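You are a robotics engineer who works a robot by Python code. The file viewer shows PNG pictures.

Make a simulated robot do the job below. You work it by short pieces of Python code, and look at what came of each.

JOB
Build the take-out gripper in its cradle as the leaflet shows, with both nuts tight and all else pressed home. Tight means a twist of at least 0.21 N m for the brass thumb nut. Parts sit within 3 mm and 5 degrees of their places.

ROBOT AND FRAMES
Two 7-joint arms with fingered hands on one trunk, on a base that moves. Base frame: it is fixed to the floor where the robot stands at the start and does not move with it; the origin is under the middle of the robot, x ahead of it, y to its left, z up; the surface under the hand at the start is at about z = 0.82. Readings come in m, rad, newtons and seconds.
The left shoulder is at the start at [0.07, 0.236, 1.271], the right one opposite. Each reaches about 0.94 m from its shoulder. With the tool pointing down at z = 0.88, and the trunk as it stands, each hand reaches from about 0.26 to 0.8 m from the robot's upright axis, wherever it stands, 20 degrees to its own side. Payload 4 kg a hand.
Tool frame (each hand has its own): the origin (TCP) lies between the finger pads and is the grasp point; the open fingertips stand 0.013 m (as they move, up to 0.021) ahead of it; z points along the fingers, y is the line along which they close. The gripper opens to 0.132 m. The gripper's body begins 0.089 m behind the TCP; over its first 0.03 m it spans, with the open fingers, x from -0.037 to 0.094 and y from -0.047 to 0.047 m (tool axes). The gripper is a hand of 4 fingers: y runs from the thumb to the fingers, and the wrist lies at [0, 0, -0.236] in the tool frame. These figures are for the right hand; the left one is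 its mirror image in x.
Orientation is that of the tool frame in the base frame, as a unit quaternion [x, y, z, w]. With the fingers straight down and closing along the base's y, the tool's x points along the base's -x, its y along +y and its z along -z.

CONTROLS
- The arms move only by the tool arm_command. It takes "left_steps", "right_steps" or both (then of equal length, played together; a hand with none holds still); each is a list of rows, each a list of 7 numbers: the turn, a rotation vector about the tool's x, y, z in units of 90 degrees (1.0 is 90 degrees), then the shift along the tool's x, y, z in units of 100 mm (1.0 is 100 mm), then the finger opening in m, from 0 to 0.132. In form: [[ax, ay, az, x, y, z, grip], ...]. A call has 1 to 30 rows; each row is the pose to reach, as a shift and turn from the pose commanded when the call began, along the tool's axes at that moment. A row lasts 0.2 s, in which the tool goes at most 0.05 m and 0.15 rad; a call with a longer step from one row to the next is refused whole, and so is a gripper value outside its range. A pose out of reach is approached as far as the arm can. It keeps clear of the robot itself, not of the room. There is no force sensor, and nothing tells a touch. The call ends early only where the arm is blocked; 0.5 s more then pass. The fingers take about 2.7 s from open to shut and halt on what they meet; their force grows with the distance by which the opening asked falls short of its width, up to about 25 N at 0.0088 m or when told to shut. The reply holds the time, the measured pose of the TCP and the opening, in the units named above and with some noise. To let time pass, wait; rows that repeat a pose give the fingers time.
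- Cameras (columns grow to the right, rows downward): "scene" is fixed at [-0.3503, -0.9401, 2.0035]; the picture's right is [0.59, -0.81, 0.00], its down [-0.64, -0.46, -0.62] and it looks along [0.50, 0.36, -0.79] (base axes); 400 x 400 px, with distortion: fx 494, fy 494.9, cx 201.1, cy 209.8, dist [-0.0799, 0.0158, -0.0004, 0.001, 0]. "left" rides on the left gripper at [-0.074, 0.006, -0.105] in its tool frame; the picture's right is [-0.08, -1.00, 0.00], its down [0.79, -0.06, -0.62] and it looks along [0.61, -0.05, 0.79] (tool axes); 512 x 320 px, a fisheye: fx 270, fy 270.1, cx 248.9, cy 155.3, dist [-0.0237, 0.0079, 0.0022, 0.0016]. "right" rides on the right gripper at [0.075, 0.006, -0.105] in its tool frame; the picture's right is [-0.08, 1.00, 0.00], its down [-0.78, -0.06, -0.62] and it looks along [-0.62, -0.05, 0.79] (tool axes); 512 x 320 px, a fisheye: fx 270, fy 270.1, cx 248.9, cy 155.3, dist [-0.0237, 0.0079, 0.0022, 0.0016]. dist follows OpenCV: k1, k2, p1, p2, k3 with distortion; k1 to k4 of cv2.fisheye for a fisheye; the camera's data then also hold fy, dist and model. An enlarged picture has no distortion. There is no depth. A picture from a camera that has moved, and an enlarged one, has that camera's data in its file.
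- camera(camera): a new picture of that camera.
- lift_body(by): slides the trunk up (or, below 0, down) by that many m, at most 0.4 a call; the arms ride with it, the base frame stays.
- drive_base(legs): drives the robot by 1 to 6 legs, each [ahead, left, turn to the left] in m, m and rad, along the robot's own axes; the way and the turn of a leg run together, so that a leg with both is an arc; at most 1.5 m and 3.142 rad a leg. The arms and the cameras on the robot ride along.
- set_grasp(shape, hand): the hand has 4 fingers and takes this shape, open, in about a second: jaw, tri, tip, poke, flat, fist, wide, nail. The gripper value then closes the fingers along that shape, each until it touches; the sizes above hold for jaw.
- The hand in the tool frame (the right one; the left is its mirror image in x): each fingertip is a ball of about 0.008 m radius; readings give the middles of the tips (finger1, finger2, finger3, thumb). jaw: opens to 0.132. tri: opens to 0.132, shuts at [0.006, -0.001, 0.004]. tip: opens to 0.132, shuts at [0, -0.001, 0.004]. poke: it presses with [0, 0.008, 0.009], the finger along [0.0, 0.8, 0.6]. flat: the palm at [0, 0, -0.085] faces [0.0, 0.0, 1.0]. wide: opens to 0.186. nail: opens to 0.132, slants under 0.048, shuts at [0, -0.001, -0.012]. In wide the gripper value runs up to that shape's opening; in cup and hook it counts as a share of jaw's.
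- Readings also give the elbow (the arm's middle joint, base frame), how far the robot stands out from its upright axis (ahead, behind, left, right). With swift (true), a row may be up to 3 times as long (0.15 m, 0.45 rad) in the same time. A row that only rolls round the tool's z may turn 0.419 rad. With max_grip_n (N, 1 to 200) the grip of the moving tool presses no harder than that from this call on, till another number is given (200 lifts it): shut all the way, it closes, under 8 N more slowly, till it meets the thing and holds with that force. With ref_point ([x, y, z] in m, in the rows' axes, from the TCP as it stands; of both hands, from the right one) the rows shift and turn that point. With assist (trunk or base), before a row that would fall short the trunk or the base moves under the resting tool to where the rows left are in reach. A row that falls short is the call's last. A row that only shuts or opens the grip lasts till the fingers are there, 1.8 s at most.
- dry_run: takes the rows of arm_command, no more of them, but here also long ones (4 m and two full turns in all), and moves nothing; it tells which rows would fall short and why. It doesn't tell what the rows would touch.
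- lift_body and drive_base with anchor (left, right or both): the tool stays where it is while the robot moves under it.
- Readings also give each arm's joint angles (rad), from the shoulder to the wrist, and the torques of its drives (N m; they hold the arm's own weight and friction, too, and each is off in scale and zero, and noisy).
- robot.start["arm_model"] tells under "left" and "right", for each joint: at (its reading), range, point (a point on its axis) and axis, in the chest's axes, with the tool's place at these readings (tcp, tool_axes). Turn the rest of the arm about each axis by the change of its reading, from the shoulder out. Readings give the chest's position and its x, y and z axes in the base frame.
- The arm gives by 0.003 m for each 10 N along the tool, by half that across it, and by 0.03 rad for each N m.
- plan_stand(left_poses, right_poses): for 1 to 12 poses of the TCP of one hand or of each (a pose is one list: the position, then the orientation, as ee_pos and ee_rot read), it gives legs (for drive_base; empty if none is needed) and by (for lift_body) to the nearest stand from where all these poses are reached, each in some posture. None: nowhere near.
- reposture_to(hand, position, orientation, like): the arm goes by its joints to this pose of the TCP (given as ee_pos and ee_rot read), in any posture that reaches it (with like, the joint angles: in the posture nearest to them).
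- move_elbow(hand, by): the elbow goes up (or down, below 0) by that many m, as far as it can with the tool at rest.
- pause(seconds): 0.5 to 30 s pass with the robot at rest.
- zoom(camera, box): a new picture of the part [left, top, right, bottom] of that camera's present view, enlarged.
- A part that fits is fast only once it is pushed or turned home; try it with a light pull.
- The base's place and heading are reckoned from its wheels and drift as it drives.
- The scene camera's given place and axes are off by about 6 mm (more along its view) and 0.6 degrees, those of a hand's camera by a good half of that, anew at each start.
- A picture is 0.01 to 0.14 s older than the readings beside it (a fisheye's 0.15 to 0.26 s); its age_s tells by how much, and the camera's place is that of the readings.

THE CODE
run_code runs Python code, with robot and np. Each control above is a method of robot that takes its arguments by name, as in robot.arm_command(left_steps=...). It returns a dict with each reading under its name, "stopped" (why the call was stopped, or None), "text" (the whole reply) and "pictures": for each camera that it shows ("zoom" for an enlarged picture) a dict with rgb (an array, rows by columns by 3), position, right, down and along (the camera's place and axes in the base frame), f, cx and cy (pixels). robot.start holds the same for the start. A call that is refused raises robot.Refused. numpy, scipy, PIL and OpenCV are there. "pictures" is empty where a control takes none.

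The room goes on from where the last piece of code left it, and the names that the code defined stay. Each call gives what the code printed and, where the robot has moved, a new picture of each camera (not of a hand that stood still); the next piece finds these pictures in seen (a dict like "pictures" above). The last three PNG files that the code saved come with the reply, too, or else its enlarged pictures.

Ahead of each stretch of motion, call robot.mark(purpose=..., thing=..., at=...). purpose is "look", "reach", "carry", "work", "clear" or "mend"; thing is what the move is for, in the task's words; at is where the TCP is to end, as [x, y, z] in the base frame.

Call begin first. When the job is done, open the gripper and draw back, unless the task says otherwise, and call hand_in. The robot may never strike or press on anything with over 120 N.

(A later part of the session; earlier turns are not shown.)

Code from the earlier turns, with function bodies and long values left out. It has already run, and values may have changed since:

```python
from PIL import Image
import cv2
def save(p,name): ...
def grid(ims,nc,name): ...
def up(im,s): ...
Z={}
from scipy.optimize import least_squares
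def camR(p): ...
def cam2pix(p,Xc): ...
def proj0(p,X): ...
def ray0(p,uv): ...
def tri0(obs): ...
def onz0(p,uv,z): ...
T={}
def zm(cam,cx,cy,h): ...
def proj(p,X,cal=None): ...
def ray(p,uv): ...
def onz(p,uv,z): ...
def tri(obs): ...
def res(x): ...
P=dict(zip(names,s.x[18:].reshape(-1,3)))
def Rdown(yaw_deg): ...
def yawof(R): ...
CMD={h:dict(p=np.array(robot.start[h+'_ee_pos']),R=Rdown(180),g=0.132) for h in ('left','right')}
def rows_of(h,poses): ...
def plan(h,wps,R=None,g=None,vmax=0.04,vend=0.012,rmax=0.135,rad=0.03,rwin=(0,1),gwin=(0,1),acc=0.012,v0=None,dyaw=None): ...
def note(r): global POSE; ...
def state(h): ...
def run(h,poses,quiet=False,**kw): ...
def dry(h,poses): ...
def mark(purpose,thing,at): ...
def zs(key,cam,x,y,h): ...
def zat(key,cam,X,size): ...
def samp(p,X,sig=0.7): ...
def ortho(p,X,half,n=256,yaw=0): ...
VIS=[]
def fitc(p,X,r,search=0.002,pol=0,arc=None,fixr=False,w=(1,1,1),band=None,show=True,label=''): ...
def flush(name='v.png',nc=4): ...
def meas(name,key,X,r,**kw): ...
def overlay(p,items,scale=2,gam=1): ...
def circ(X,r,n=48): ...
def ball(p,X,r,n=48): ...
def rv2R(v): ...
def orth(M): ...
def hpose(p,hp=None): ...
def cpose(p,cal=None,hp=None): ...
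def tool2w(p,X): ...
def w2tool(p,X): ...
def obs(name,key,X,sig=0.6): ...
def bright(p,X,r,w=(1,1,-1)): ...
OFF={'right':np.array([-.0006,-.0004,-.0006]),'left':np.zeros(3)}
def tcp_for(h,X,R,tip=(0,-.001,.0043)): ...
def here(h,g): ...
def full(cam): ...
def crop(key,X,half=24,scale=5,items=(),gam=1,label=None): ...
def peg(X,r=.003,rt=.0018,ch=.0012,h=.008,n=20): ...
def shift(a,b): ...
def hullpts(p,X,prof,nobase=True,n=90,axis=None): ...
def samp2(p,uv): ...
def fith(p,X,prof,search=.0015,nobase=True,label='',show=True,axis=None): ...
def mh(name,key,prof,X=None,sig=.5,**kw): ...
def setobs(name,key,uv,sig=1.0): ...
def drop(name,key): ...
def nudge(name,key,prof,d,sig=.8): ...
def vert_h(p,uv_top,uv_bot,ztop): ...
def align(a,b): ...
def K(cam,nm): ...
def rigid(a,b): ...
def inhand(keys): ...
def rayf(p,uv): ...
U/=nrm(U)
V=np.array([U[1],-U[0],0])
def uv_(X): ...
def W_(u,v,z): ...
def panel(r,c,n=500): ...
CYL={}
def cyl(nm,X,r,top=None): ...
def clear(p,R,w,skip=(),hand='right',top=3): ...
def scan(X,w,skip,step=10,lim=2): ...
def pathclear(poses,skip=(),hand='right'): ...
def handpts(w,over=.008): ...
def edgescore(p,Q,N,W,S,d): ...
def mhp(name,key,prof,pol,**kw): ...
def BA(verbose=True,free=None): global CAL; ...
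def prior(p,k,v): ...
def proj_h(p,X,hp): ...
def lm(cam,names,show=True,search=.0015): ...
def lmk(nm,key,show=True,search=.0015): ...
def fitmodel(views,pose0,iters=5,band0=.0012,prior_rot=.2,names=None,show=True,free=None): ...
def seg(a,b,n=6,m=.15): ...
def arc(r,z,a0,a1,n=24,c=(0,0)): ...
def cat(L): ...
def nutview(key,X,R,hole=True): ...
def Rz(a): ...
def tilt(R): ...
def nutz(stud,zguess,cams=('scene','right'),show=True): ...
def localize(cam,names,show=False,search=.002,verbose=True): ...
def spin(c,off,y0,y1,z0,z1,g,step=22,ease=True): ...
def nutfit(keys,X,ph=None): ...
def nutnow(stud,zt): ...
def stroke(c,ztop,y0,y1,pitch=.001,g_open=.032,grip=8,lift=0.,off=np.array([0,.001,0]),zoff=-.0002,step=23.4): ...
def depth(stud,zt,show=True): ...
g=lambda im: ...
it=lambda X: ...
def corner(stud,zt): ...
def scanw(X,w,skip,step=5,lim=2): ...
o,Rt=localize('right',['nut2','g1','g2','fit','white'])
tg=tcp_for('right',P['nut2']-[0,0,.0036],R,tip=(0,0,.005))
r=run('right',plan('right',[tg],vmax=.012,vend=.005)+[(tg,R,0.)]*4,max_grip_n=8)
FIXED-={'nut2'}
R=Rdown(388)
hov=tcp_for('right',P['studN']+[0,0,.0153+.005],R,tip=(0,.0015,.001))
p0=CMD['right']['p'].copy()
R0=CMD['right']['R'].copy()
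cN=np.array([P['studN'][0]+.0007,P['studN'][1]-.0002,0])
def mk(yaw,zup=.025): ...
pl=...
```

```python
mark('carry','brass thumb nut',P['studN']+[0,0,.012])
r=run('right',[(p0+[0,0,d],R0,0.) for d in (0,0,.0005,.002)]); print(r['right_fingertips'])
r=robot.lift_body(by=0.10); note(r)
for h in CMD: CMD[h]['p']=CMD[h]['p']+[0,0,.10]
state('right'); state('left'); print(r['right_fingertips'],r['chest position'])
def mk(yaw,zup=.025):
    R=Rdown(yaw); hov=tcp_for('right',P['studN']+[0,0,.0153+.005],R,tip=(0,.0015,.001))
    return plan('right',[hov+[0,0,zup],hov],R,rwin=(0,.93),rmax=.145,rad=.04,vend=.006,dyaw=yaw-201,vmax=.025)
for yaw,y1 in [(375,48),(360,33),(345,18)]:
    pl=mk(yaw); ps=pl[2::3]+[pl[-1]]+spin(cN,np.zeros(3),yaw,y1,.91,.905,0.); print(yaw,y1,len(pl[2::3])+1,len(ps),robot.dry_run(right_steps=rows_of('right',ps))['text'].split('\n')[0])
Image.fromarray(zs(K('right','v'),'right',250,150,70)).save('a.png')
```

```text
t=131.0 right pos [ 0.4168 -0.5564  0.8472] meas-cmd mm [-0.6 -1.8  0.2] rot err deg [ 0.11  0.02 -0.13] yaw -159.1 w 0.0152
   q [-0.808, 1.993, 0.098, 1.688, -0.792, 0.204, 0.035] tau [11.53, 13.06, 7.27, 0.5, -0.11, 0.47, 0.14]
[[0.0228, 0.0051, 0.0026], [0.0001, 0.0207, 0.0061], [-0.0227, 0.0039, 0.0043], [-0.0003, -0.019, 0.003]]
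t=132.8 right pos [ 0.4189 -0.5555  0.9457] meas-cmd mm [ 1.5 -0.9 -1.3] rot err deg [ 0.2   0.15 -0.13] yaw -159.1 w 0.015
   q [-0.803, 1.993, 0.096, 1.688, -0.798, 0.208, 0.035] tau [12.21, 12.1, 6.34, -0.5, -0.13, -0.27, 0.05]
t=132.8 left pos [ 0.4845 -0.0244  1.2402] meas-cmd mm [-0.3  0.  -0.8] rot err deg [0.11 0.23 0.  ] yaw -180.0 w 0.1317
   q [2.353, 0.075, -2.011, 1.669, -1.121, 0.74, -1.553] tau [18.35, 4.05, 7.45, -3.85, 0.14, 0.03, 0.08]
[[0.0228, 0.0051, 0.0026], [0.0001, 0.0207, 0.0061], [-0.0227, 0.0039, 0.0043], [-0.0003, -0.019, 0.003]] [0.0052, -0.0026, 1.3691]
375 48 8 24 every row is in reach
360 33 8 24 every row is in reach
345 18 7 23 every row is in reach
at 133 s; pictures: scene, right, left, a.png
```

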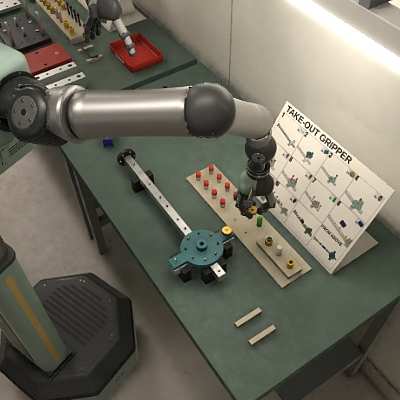

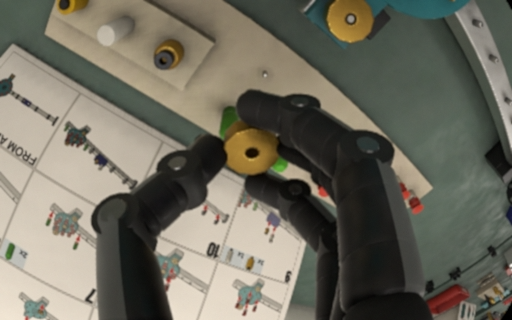

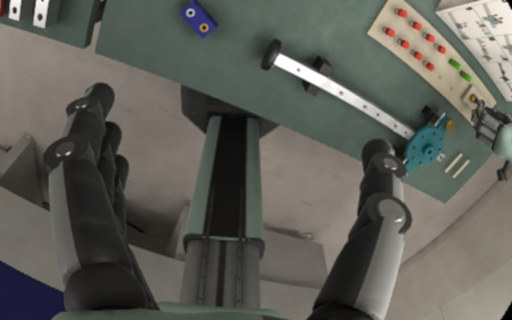

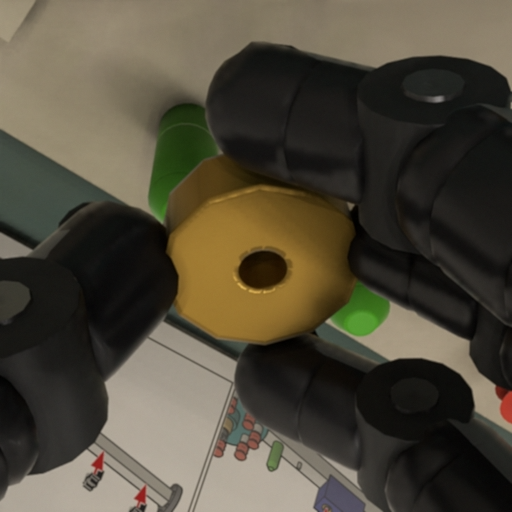

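```python
OFF['right']=np.array([0,0,-.002])
pl=mk(366); pathclear(pl)
r=run('right',pl); r=robot.pause(seconds=0.5); note(r); state('right'); print(r['right_fingertips'])
X=tool2w(full('right'),(0,.0015,.001))
ims=[zat(K('right','n'),'right',X,.025),cv2.resize(zat(K('scene','n'),'scene',X,.035),(512,512)),zat(K('left','n'),'left',X,.035),zs(K('right','v'),'right',250,130,130)]; grid(ims,2,'b.png')
f=full('right'); print({k:np.round(proj(f,P[k])[0]) for k in P if k[0] in 'pq' or k=='hubP'})
```

```text
path clearance [(('studN', 11.9), 21), (('studN', 21.1), 20), (('nutF', 30.9), 4)] of 22
t=137.6 right pos [ 0.1844 -0.4595  0.9277] meas-cmd mm [-0.8 -2.8  0.2] rot err deg [ 0.22  0.13 -0.04] yaw 6.0 w 0.014
   q [-0.463, 2.152, -0.834, 2.374, -0.178, -0.278, -2.815] tau [5.78, 14.41, 2.01, 3.0, -0.03, -0.21, 0.19]
t=138.1 right pos [ 0.185  -0.4588  0.9279] meas-cmd mm [-0.2 -2.1  0.4] rot err deg [ 0.11  0.12 -0.04] yaw 6.0 w 0.014
   q [-0.464, 2.15, -0.834, 2.375, -0.178, -0.279, -2.813] tau [5.36, 13.75, 2.04, 2.51, -0.06, -0.2, 0.14]
[[0.0228, 0.0051, 0.0026], [0.0001, 0.0207, 0.0061], [-0.0236, 0.0041, 0.0037], [-0.0003, -0.019, 0.003]]
{'p1': array([-119.,  -72.]), 'p2': array([-69., -78.]), 'p3': array([-23., -82.]), 'p4': array([ 14., -84.]), 'p5': array([ 88., -82.]), 'p6': array([153., -74.]), 'p7': array([427.,  53.]), 'hubP': array([320., -21.]), 'q0': array([248., -88.]), 'q1': array([ 319., -108.]), 'q2': array([383., -71.]), 'q3': array([402.,  -7.]), 'q4': array([372.,  47.]), 'q5': array([312.,  66.]), 'q6': array([249.,  39.]), 'q7': array([219., -24.])}
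at 138 s; pictures: scene, right, b.png
```

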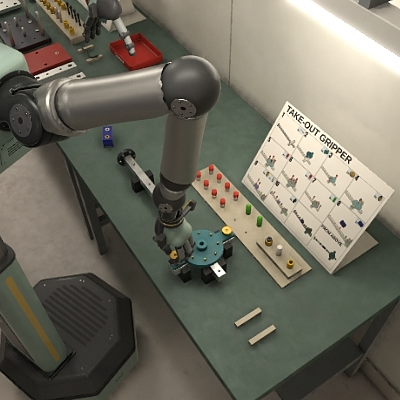

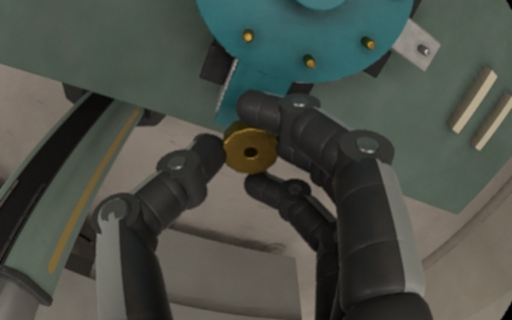

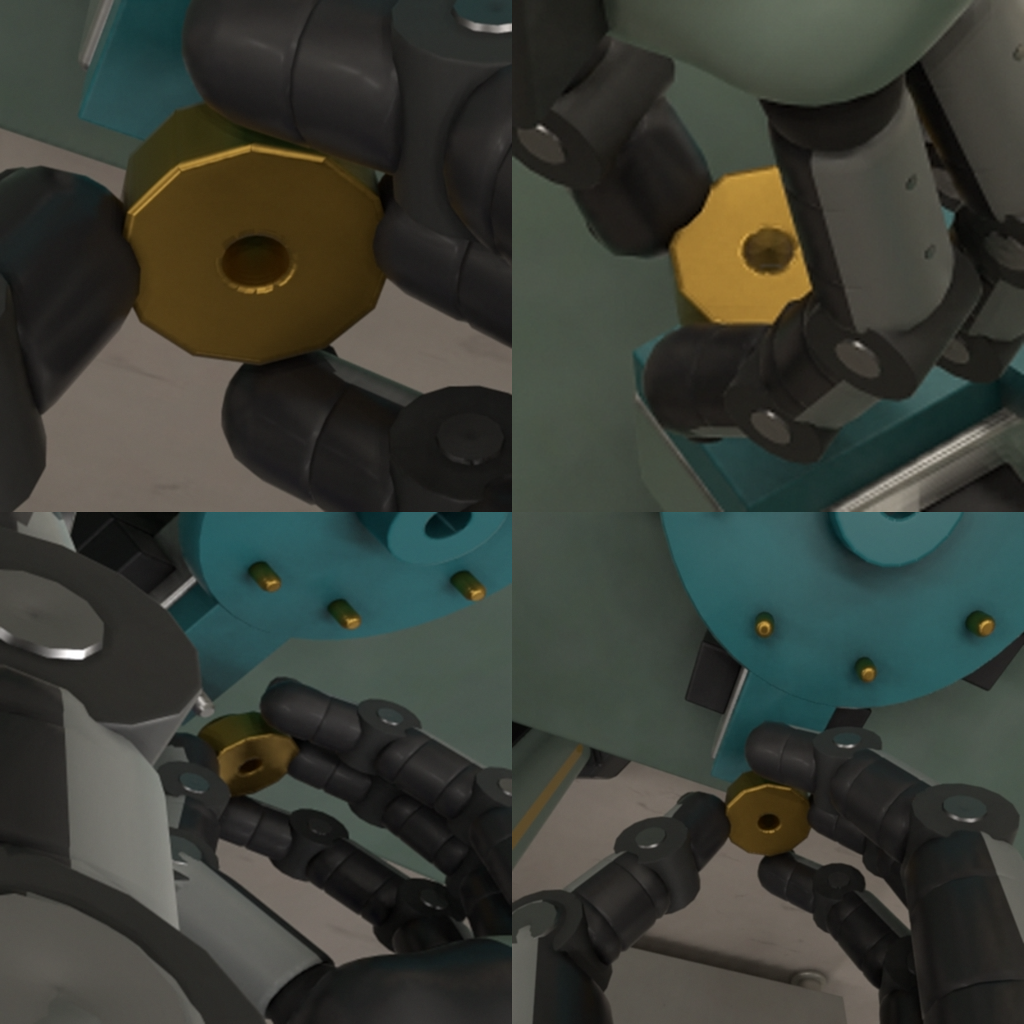

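```python
def scene_shift(names,show=False):
    out={}
    for nm in names:
        key=K('scene',nm); zat(key,'scene',P[nm],.035); lmk(nm,key,show,.0012)
        uv=dict(T[nm])[key]; drop(nm,key); d=onz(Z[key],uv,P[nm][2])-P[nm]; out[nm]=d
        print(nm,'du,dv mm',np.round([d@U*1000,d@V*1000],2),end=' | ')
    print(); return out
def shift_body(members,meas_):
    A=np.array([P[k][:2] for k in meas_]); D=np.array([meas_[k][:2] for k in meas_]); c=A.mean(0)
    f=lambda v,A:v[:2]+v[2]*np.stack([-(A-c)[:,1],(A-c)[:,0]],1)
    s=least_squares(lambda v:np.r_[(f(v,A)-D).ravel()/1.5e-4,v[2]/.01],np.zeros(3),loss='cauchy',x_scale=[1e-4,1e-4,1e-3])
    for k in members: P[k]=P[k]+np.r_[f(s.x,P[k][None,:2])[0],0]
    print('body moved',np.round(s.x*1000,2))
BEAMP=['p%d'%i for i in range(1,8)]+['studN','studF']; PLATEP=['q%d'%i for i in range(8)]+['hubP']
a=scene_shift(['p1','p2','p3','p7'],True); b=scene_shift(['q2','q3','q4','q5','hubP'],True); flush('a.png',5)
```

```text
p1 du,dv mm [0.2  0.69] | p2 du,dv mm [0.17 0.64] | p3 du,dv mm [0.03 1.09] | p7 du,dv mm [0.33 0.44] | 
q2 du,dv mm [1.27 0.71] | q3 du,dv mm [1.3  0.68] | q4 du,dv mm [1.36 0.59] | q5 du,dv mm [1.16 0.66] | hubP du,dv mm [1.33 0.64] |
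at 138 s; pictures: a.png
```

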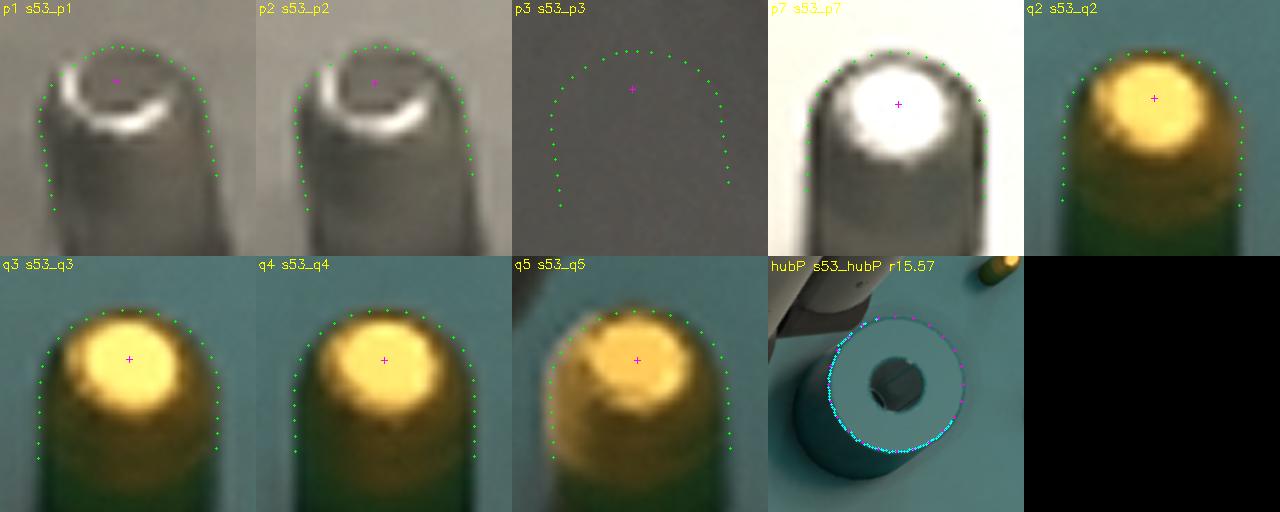

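```python
a.pop('p3'); shift_body(BEAMP,a); shift_body(PLATEP,b)
o,Rt=localize('right',['q4','q5','q6','p7'],show=True)
kr,ks=K('right','n'),K('scene','n'); X,e=tri([(Z[kr],(256,263)),(Z[ks],((769-512)*400/512,249*400/512))]); print(X,e)
c=onz(Z[kr],(252,146),X[2])-X; Rn=Rz(np.degrees(np.arctan2(c[1],c[0])))
X,Rn=fitmodel([nutview(kr,X,Rn),(ks,)+arc(.0036,0,0,350,30)],(X,Rn)); print('nut top',X,'lean',tilt(Rn),'bottom-stud',(X-Rn[:,2]*.0153-P['studN'])*1000,'tool',w2tool(Z[kr],X))
flush('a.png',3)
```

```text
body moved [ 0.64  0.   -0.49]
body moved [1.07 0.96 0.45]
('right', 53) true-cmd [-0.  -1.6  0.5] mrad [2.4 2.2 1.4] res mm {'q4': np.float64(0.12), 'q5': np.float64(0.08), 'q6': np.float64(0.1), 'p7': np.float64(0.07)}
[ 0.1849 -0.4599  0.9272] [0.09, 0.09]
nut top [ 0.1848 -0.4598  0.927 ] lean [ 0.6 -3.2] bottom-stud [-1.2372 -0.8536  7.5613] tool [-0.0005  0.0015  0.0009]
at 138 s; pictures: a.png
```

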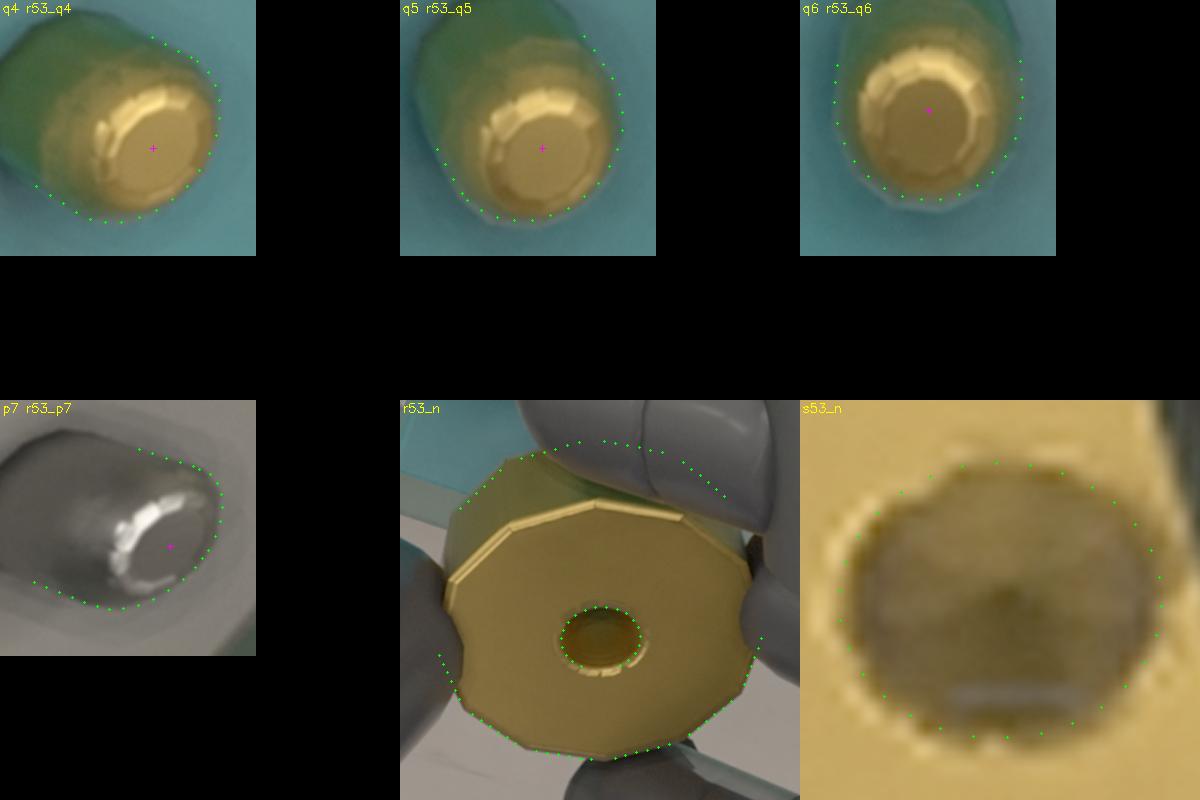

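```python
p0=CMD['right']['p']+[.0011,.00085,0]; R=CMD['right']['R']
r=run('right',[(p0-[0,0,dz],R,0.) for dz in (.001,.003,.0055,.008,.010,.012,.0135)]); print(r['right_fingertips'])
ob=nutz('studN',.9155,('scene',)); 
grid([zat(K('right','n'),'right',P['studN']+[0,0,.011],.025),zat(K('left','n'),'left',P['studN'],.035)],2,'a.png'); flush()
```

```text
t=139.9 right pos [ 0.1859 -0.4566  0.9146] meas-cmd mm [-0.4 -0.8  0.6] rot err deg [ 0.11  0.12 -0.04] yaw 6.0 w 0.0139
   q [-0.508, 2.114, -0.794, 2.353, -0.187, -0.3, -2.813] tau [5.56, 13.77, 2.24, 2.7, -0.01, -0.22, 0.14]
[[0.0228, 0.0051, 0.0026], [0.0001, 0.0207, 0.0061], [-0.0236, 0.0041, 0.0037], [-0.0003, -0.019, 0.003]]
  scene z on axis 913.1 side 0.1
at 140 s; pictures: scene, right, a.png, v.png
```

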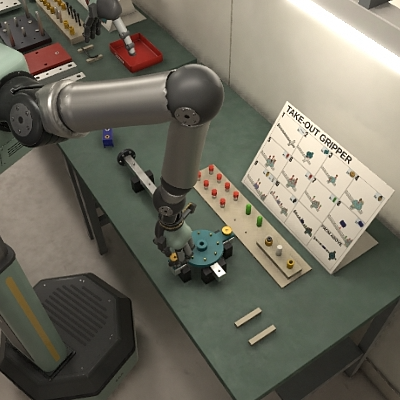

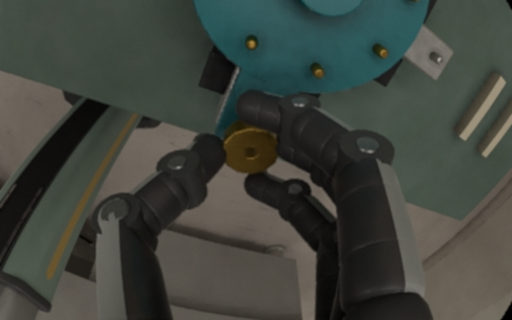

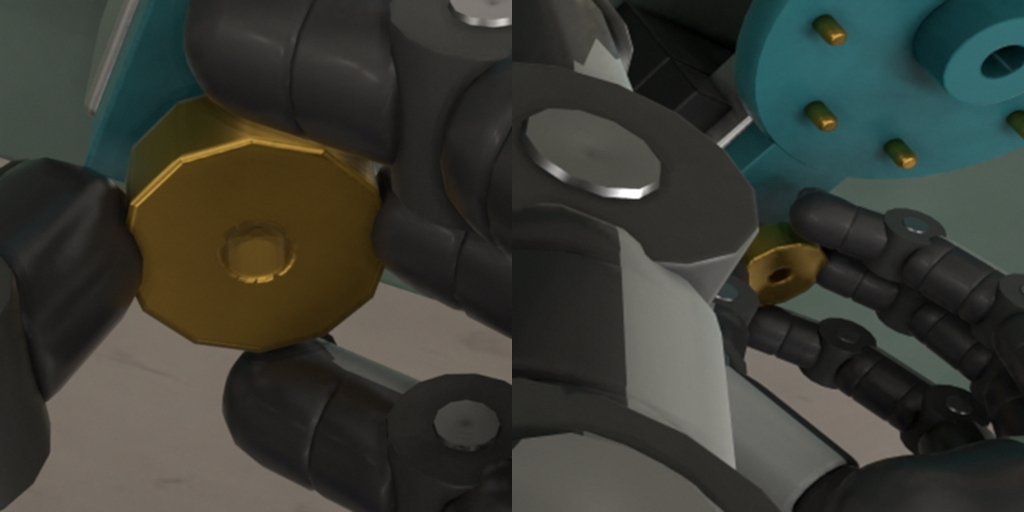

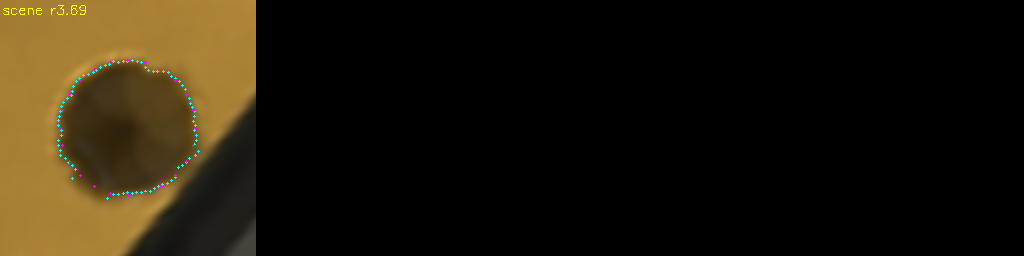

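```python
p0=CMD['right']['p'].copy()
r=run('right',[(p0-[0,0,dz],R,0.) for dz in (.0015,.003,.0045,.006)]); print(r['right_fingertips'])
ob=nutz('studN',.9085,('scene',)); 
grid([zat(K('right','n'),'right',P['studN']+[0,0,.005],.025),zat(K('left','n'),'left',P['studN'],.035)],2,'a.png'); VIS.clear()
```

```text
t=140.9 right pos [ 0.1853 -0.4567  0.9091] meas-cmd mm [-1.  -0.9  1.1] rot err deg [ 0.11  0.12 -0.16] yaw 5.8 w 0.0139
   q [-0.518, 2.094, -0.782, 2.34, -0.194, -0.307, -2.817] tau [6.0, 13.91, 1.72, 3.34, -0.07, -0.19, 0.2]
[[0.0228, 0.0051, 0.0026], [0.0004, 0.02, 0.0044], [-0.0236, 0.0041, 0.0037], [0.0003, -0.0212, 0.0041]]
  scene z on axis 908.7 side 0.2
at 141 s; pictures: scene, right, a.png
```

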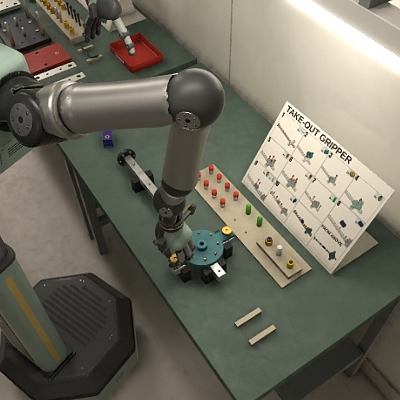

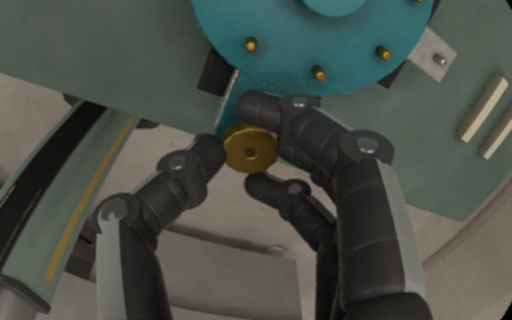

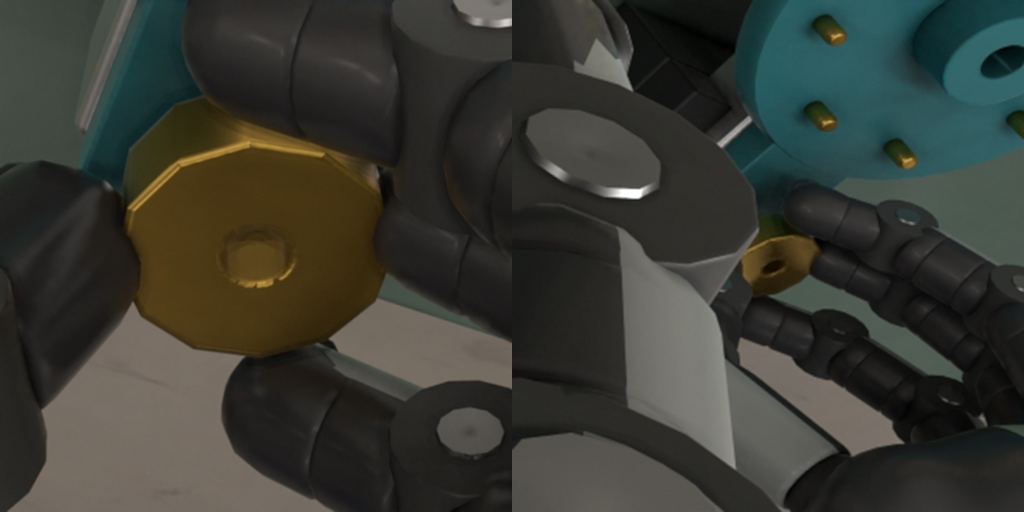

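```python
off=np.array([-.0003,.001,0]); c=CMD['right']['p']+CMD['right']['R']@off; z=CMD['right']['p'][2]; print(c-P['studN'])
mark('work','brass thumb nut',CMD['right']['p'])
r=run('right',spin(c,off,366,39,z-.0005,z-.0015,0.,step=20)); print(r['right_fingertips']); y1_now=[39]
nutz('studN',.908,('scene',),show=False)
localize('right',['q4','q5','q6','p7'])
zt=depth('studN',.908); flush('a.png',3)
```

```text
[0.0002 0.0012 0.0038]
t=144.9 right pos [ 0.1849 -0.4588  0.9074] meas-cmd mm [-0.8 -2.9  0.9] rot err deg [ 0.07  0.15 -0.36] yaw 38.6 w 0.0139
   q [-0.051, 1.93, -1.04, 2.332, -0.468, -0.325, 2.824] tau [3.93, 16.19, 3.83, 2.91, 0.03, -0.35, 0.12]
[[0.0228, 0.0051, 0.0026], [0.0004, 0.02, 0.0044], [-0.0232, 0.0041, 0.004], [-0.0001, -0.0198, 0.0038]]
  scene z on axis 908.0 side 0.1
('right', 56) true-cmd [ 1.2 -1.5  1.6] mrad [1.9 1.1 5.9] res mm {'q4': np.float64(0.08), 'q5': np.float64(0.45), 'p7': np.float64(0.3)}
nut top over stud top 3.43 mm corner 10.8 lean [0.2 0.4]
at 145 s; pictures: scene, right, a.png
```

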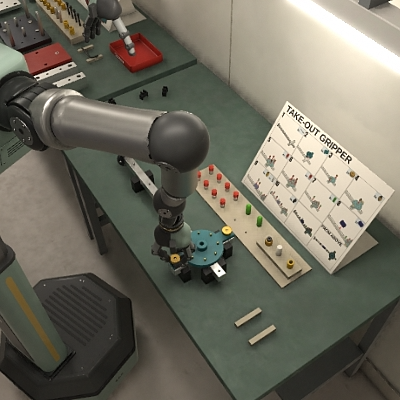

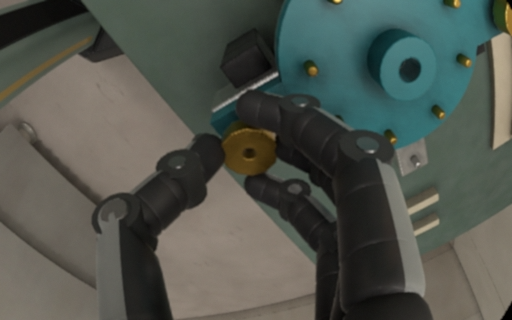

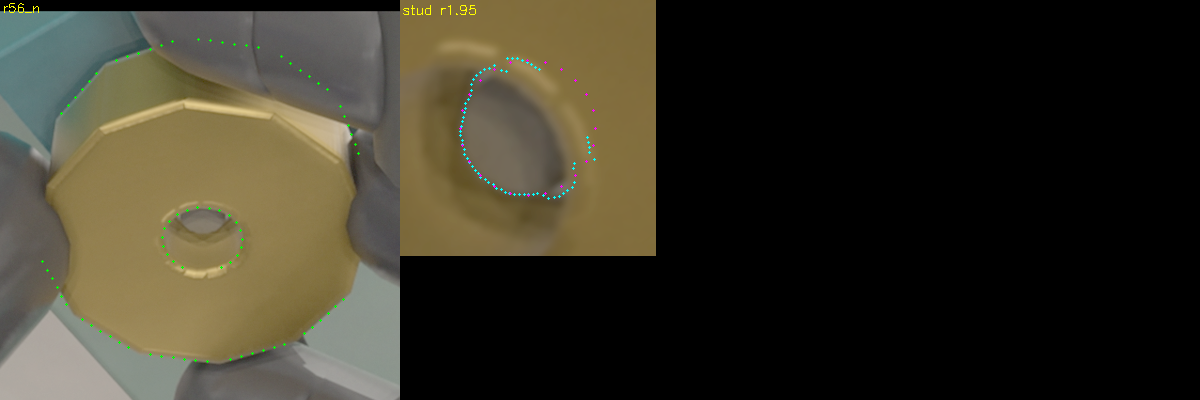

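```python
cN=np.r_[c[:2],0]+[-.0002,.0001,0]
for i in range(4):
    z0=zt; r=stroke(cN,zt,366,39,lift=.004,zoff=0.,pitch=.0008)
    zt=depth('studN',zt-.0007)
    if z0-zt<.00035 or r.get('stopped') or zt-P['studN'][2]<.0009: break
flush('a.png',4)
```

```text
t=153.6 right pos [ 0.1844 -0.4566  0.9079] meas-cmd mm [-0.8 -0.6  1. ] rot err deg [0.07 0.15 0.01] yaw 39.0 w 0.0156
   q [-0.058, 1.934, -1.038, 2.335, -0.464, -0.326, 2.82] tau [5.19, 16.89, 5.08, 2.79, 0.36, -0.56, 0.16]
   tips [[0.0224, 0.0054, 0.0029], [-0.0011, 0.0217, 0.0047], [-0.0227, 0.004, 0.0033], [0.0, -0.0189, 0.0028]]
nut top over stud top 2.61 mm corner 27.0 lean [0.9 1.5]
t=162.3 right pos [ 0.1827 -0.4565  0.9073] meas-cmd mm [-2.5 -0.5  1.3] rot err deg [-0.15  0.07 -0.1 ] yaw 38.9 w 0.0116
   q [-0.042, 1.925, -1.054, 2.334, -0.469, -0.335, 2.819] tau [4.73, 17.64, 4.52, 2.27, 0.38, -0.84, 0.16]
   tips [[0.0236, 0.0038, 0.0028], [0.0001, 0.0212, 0.0066], [-0.0229, 0.0026, 0.0035], [0.0001, -0.0181, 0.0036]]
nut top over stud top 1.75 mm corner 26.5 lean [1.3 2.1]
t=171.0 right pos [ 0.1832 -0.4564  0.9067] meas-cmd mm [-2.  -0.4  1.5] rot err deg [0.14 0.29 0.15] yaw 39.2 w 0.0111
   q [-0.049, 1.932, -1.038, 2.337, -0.476, -0.325, 2.824] tau [5.08, 16.84, 5.18, 2.25, 0.52, -0.52, 0.21]
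   tips [[0.0225, 0.0017, 0.0044], [-0.0007, 0.0219, 0.0048], [-0.0234, 0.0024, 0.0039], [0.0006, -0.0174, 0.0042]]
nut top over stud top 1.47 mm corner 10.6 lean [0.4 0.1]
at 171 s; pictures: scene, a.png
```

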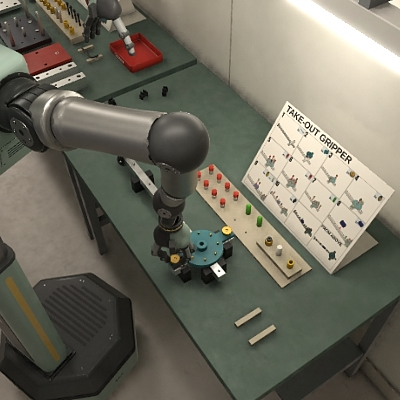

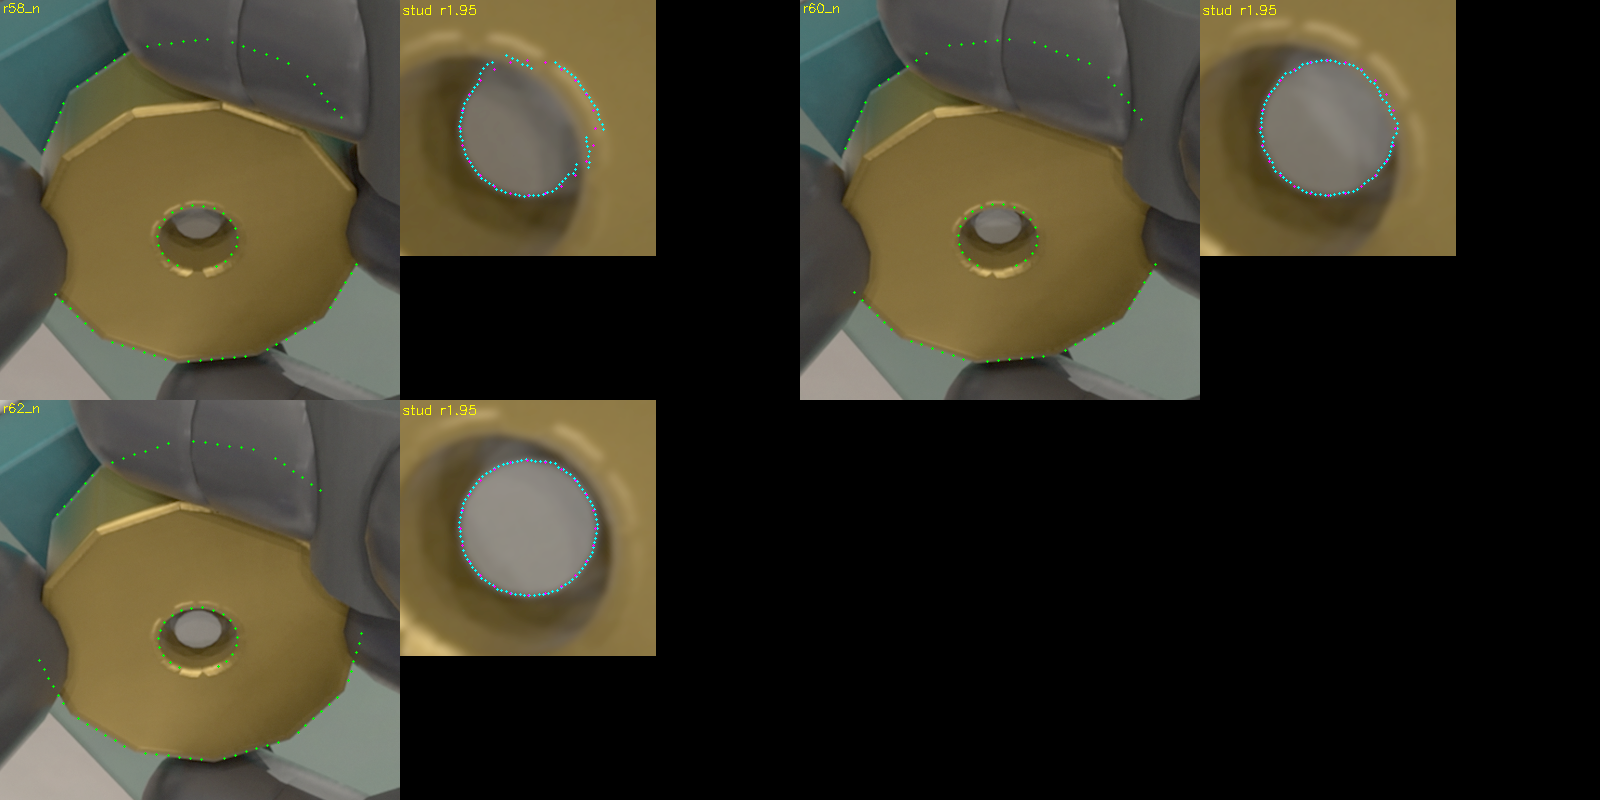

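```python
r=stroke(cN,zt,366,39,lift=.004,zoff=-.0004,pitch=.0008)
zt=depth('studN',zt-.0007); flush('a.png',4)
```

```text
t=179.9 right pos [ 0.1841 -0.4562  0.9058] meas-cmd mm [-1.1 -0.2  1.3] rot err deg [ 0.03  0.25 -0.1 ] yaw 38.9 w 0.0136
   q [-0.045, 1.92, -1.044, 2.328, -0.476, -0.33, 2.82] tau [5.61, 16.41, 4.75, 2.04, 0.49, -0.76, 0.14]
   tips [[0.0231, 0.0018, 0.0028], [0.0003, 0.0217, 0.0056], [-0.0235, 0.0032, 0.0025], [-0.0002, -0.0175, 0.0028]]
nut top over stud top 0.83 mm corner 15.2 lean [0.2 0.3]
at 180 s; pictures: scene, a.png
```

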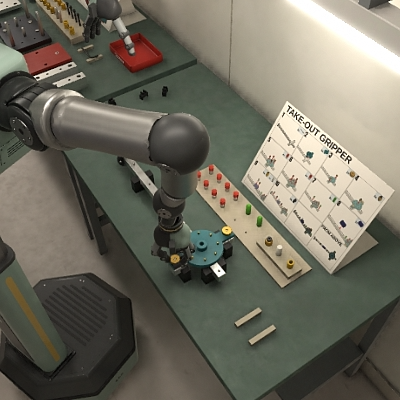

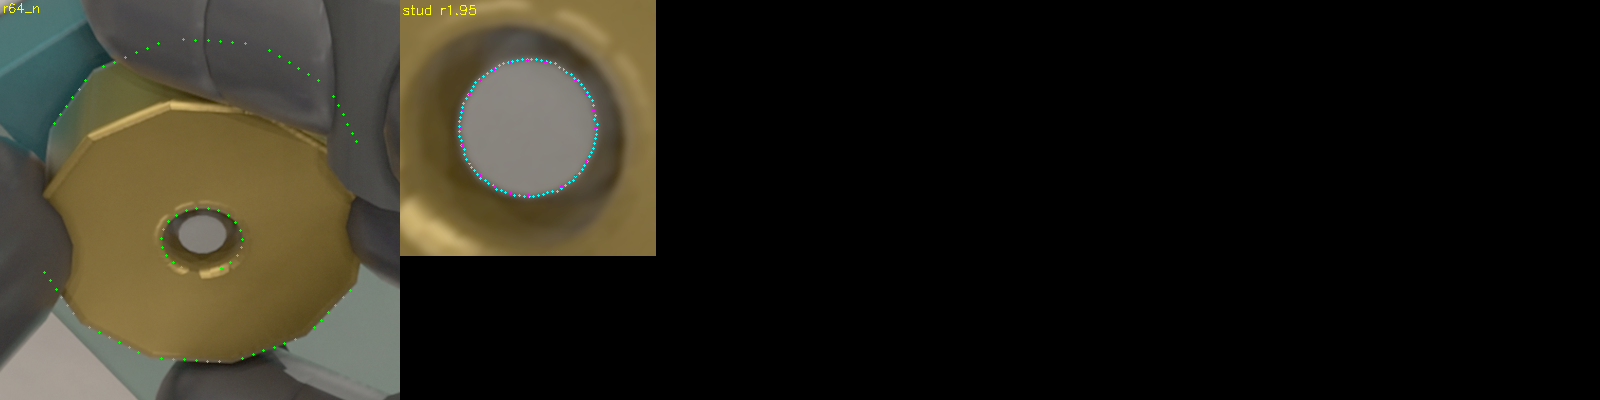

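```python
r=stroke(cN,zt,366,176,lift=.004,zoff=-.0006,pitch=.0008)
zt=depth('studN',zt-.0004); z=CMD['right']['p'][2]; off=np.array([0,.001,0]); corner('studN',zt)
r=run('right',here('right',0.)*3+spin(cN,off,176,151,z,z,0.,step=6),max_grip_n=25); print(r['right_fingertips']); corner('studN',zt)
flush('a.png',4)
```

```text
t=187.7 right pos [ 0.1854 -0.4598  0.9045] meas-cmd mm [-0.4 -2.1  0.5] rot err deg [-0.11  0.23 -0.01] yaw 176.0 w 0.0133
   q [-0.204, 1.958, -0.942, 2.325, -0.403, -0.321, 0.445] tau [4.42, 15.24, 3.0, 4.25, 0.21, 0.61, 0.18]
   tips [[0.0233, 0.0003, 0.0028], [0.0005, 0.0209, 0.0054], [-0.0237, 0.0036, 0.0032], [-0.0003, -0.0194, 0.0036]]
nut top over stud top 0.47 mm corner 12.9 lean [-0.8  3.7]
   corner 14.3 nut in tool [0.1 1.7 1.1]
t=189.9 right pos [ 0.1828 -0.4616  0.9046] meas-cmd mm [-2.6 -4.   0.6] rot err deg [-0.08  0.14 -0.07] yaw 150.9 w 0.0092
   q [-0.19, 1.962, -0.962, 2.327, -0.394, -0.321, 0.873] tau [5.18, 12.8, 5.32, 6.04, 1.4, 1.26, 0.24]
[[0.023, -0.0098, -0.001], [-0.0004, 0.0222, 0.0064], [-0.0227, -0.0061, -0.001], [0.0004, -0.0161, 0.0023]]
   corner 20.1 nut in tool [ 0.9  4.1 -0.9]
at 190 s; pictures: scene, right, a.png
```

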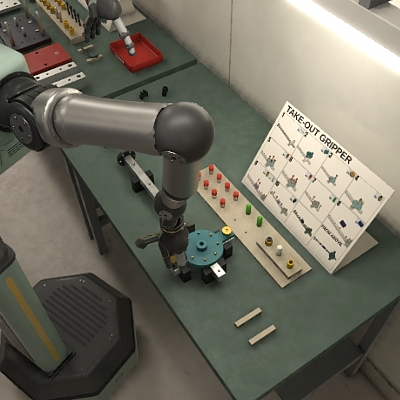

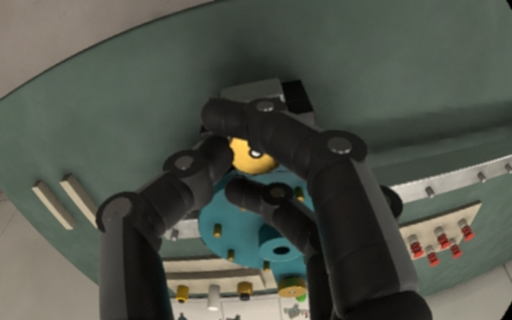

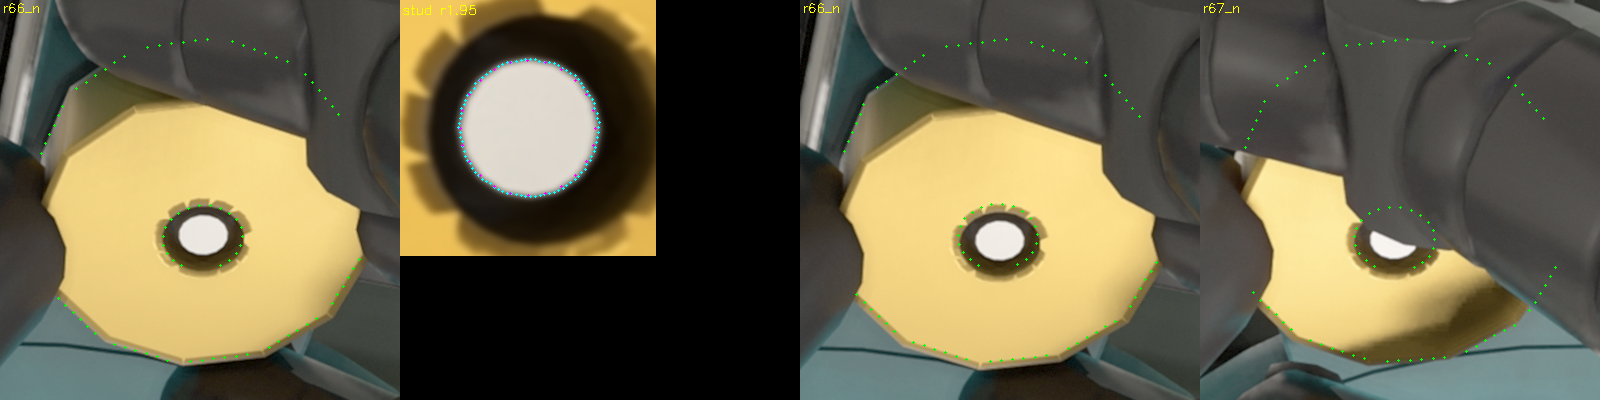

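```python
off2=np.array([0,.002,0])
r=run('right',spin(cN,off2,151,106,z,z,0.,step=6)); print(r['right_fingertips']); corner('studN',zt); flush('a.png',4)
```

```text
t=192.2 right pos [ 0.1808 -0.4591  0.9047] meas-cmd mm [-3.2 -1.8  0.7] rot err deg [ 0.05  0.25 -0.06] yaw 105.9 w 0.0091
   q [-0.124, 1.944, -1.009, 2.328, -0.424, -0.325, 1.648] tau [5.73, 15.46, 5.71, 3.26, 1.43, -0.2, 0.28]
[[0.023, -0.0098, -0.001], [-0.0002, 0.0237, 0.0059], [-0.0227, -0.0061, -0.001], [0.0004, -0.0151, 0.0016]]
   corner 7.5 nut in tool [ 1.6  4.1 -1.5]
at 192 s; pictures: scene, right, a.png
```

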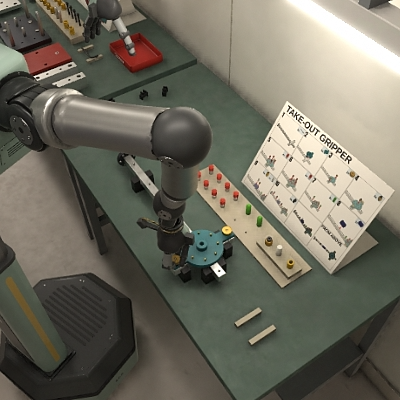

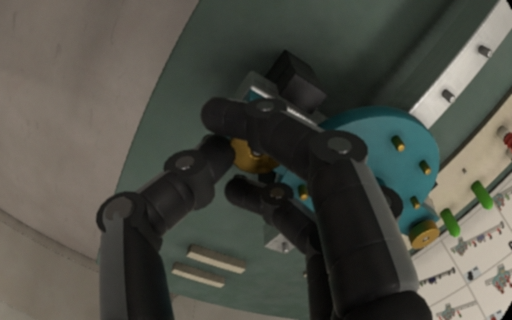

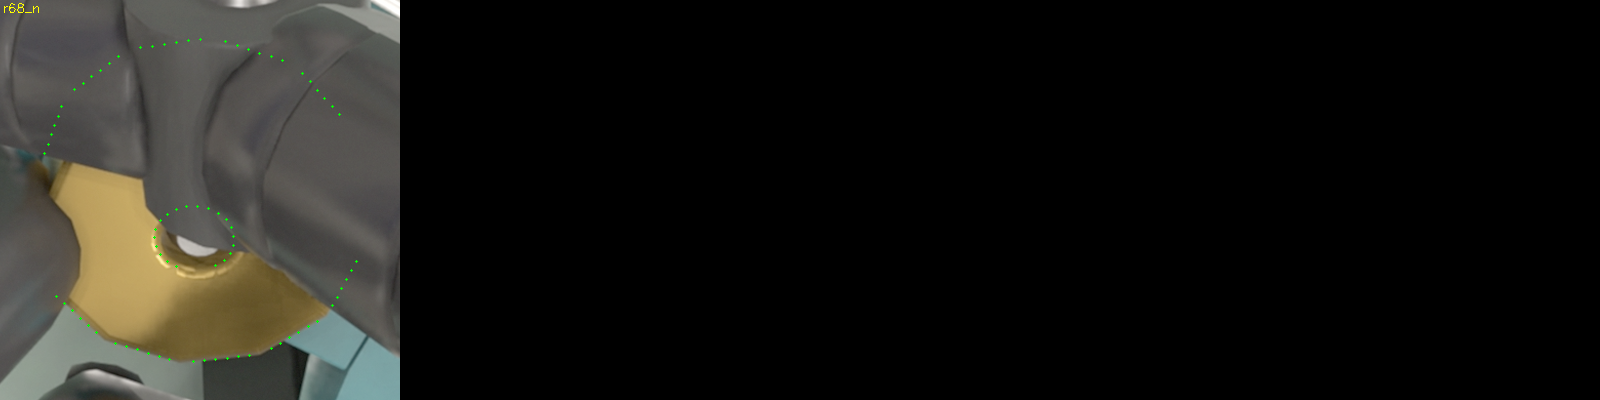

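```python
r=run('right',spin(cN,off2,106,61,z,z,0.,step=6)); print(r['right_fingertips']); corner('studN',zt); flush('a.png',2)
```

```text
t=194.3 right pos [ 0.1804 -0.4552  0.9056] meas-cmd mm [-3.7  0.6  1.6] rot err deg [0.14 0.22 0.59] yaw 61.6 w 0.0097
   q [-0.065, 1.927, -1.044, 2.334, -0.457, -0.335, 2.419] tau [6.0, 16.85, 5.16, 2.12, 0.81, -0.62, 0.41]
[[0.023, -0.0098, -0.001], [-0.0003, 0.0242, 0.0068], [-0.0227, -0.0061, -0.001], [0.0004, -0.0151, 0.0016]]
   corner 23.8 nut in tool [ 1.4  5.  -1.6]
at 194 s; pictures: scene, right, a.png
```

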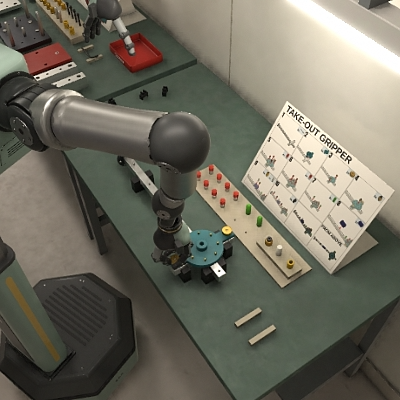

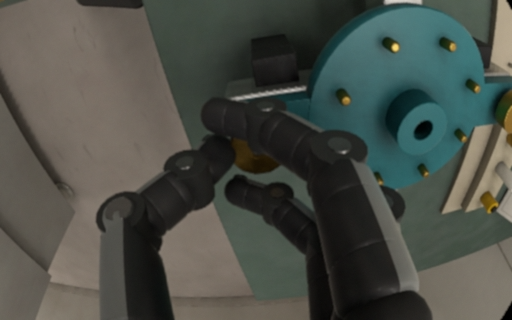

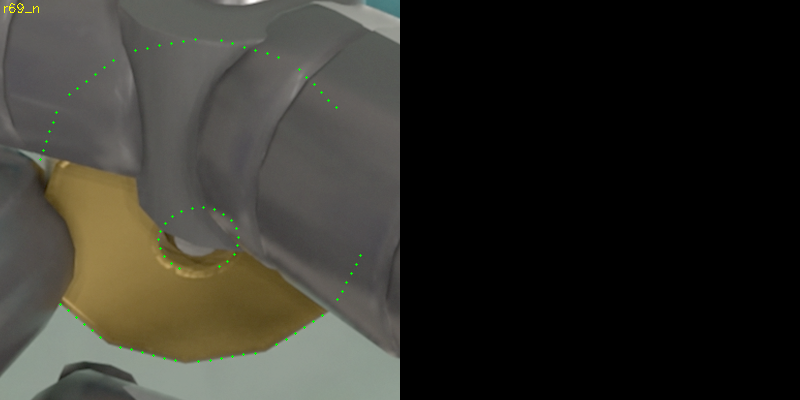

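```python
r=run('right',spin(cN,off2,61,36,z,z,0.,step=5)); print(r['right_fingertips']); corner('studN',zt); flush('a.png',2)
```

```text
t=195.9 right pos [ 0.181  -0.456   0.9046] meas-cmd mm [-3.7 -0.9  0.6] rot err deg [0.36 0.36 0.22] yaw 36.2 w 0.0093
   q [-0.031, 1.918, -1.063, 2.33, -0.478, -0.333, 2.862] tau [6.07, 16.68, 6.38, 1.69, 1.07, -0.87, 0.27]
[[0.023, -0.0098, -0.001], [0.0005, 0.0231, 0.0068], [-0.0227, -0.0061, -0.001], [0.0002, -0.0156, 0.0034]]
   corner 25.5 nut in tool [ 1.1  4.7 -1. ]
at 196 s; pictures: scene, right, a.png
```

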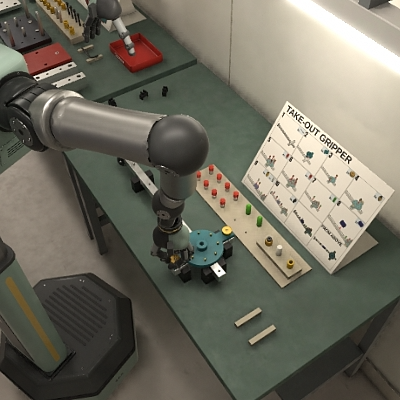

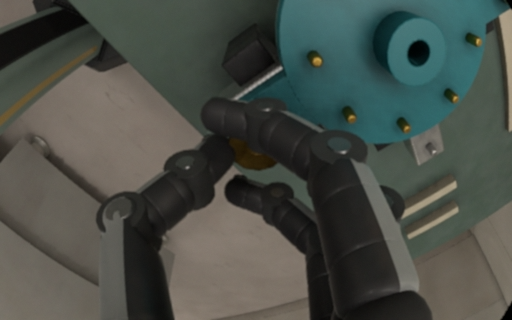

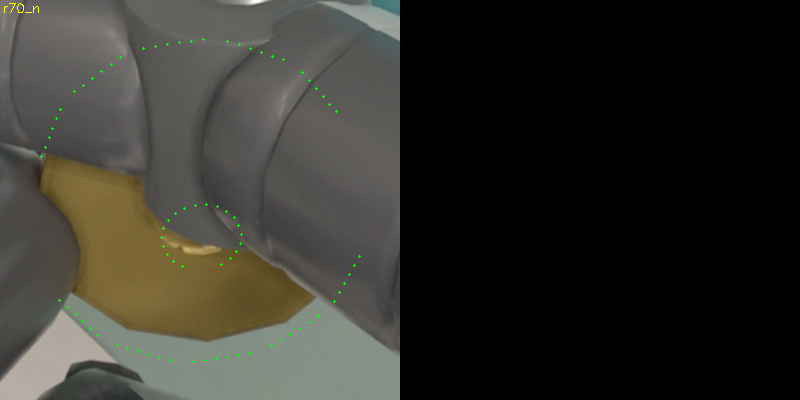

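```python
ims=[]
for key in ('r67_n','r68_n','r69_n','r70_n','r40_n','r42_n','r44_n','r45_n'):
    p=Z[key]; X=tool2w(p,(.002,.0045,-.001)); o,R=hpose(p); im=ortho(p,X,.018,380,yawof(R)-90); ims.append(np.clip(255*(im/np.percentile(im,99))**.7,0,255).astype(np.uint8)); cv2.putText(ims[-1],key,(2,12),0,.5,(255,255,0),1)
grid(ims,4,'a.png')
```

```text
at 196 s; pictures: a.png
```

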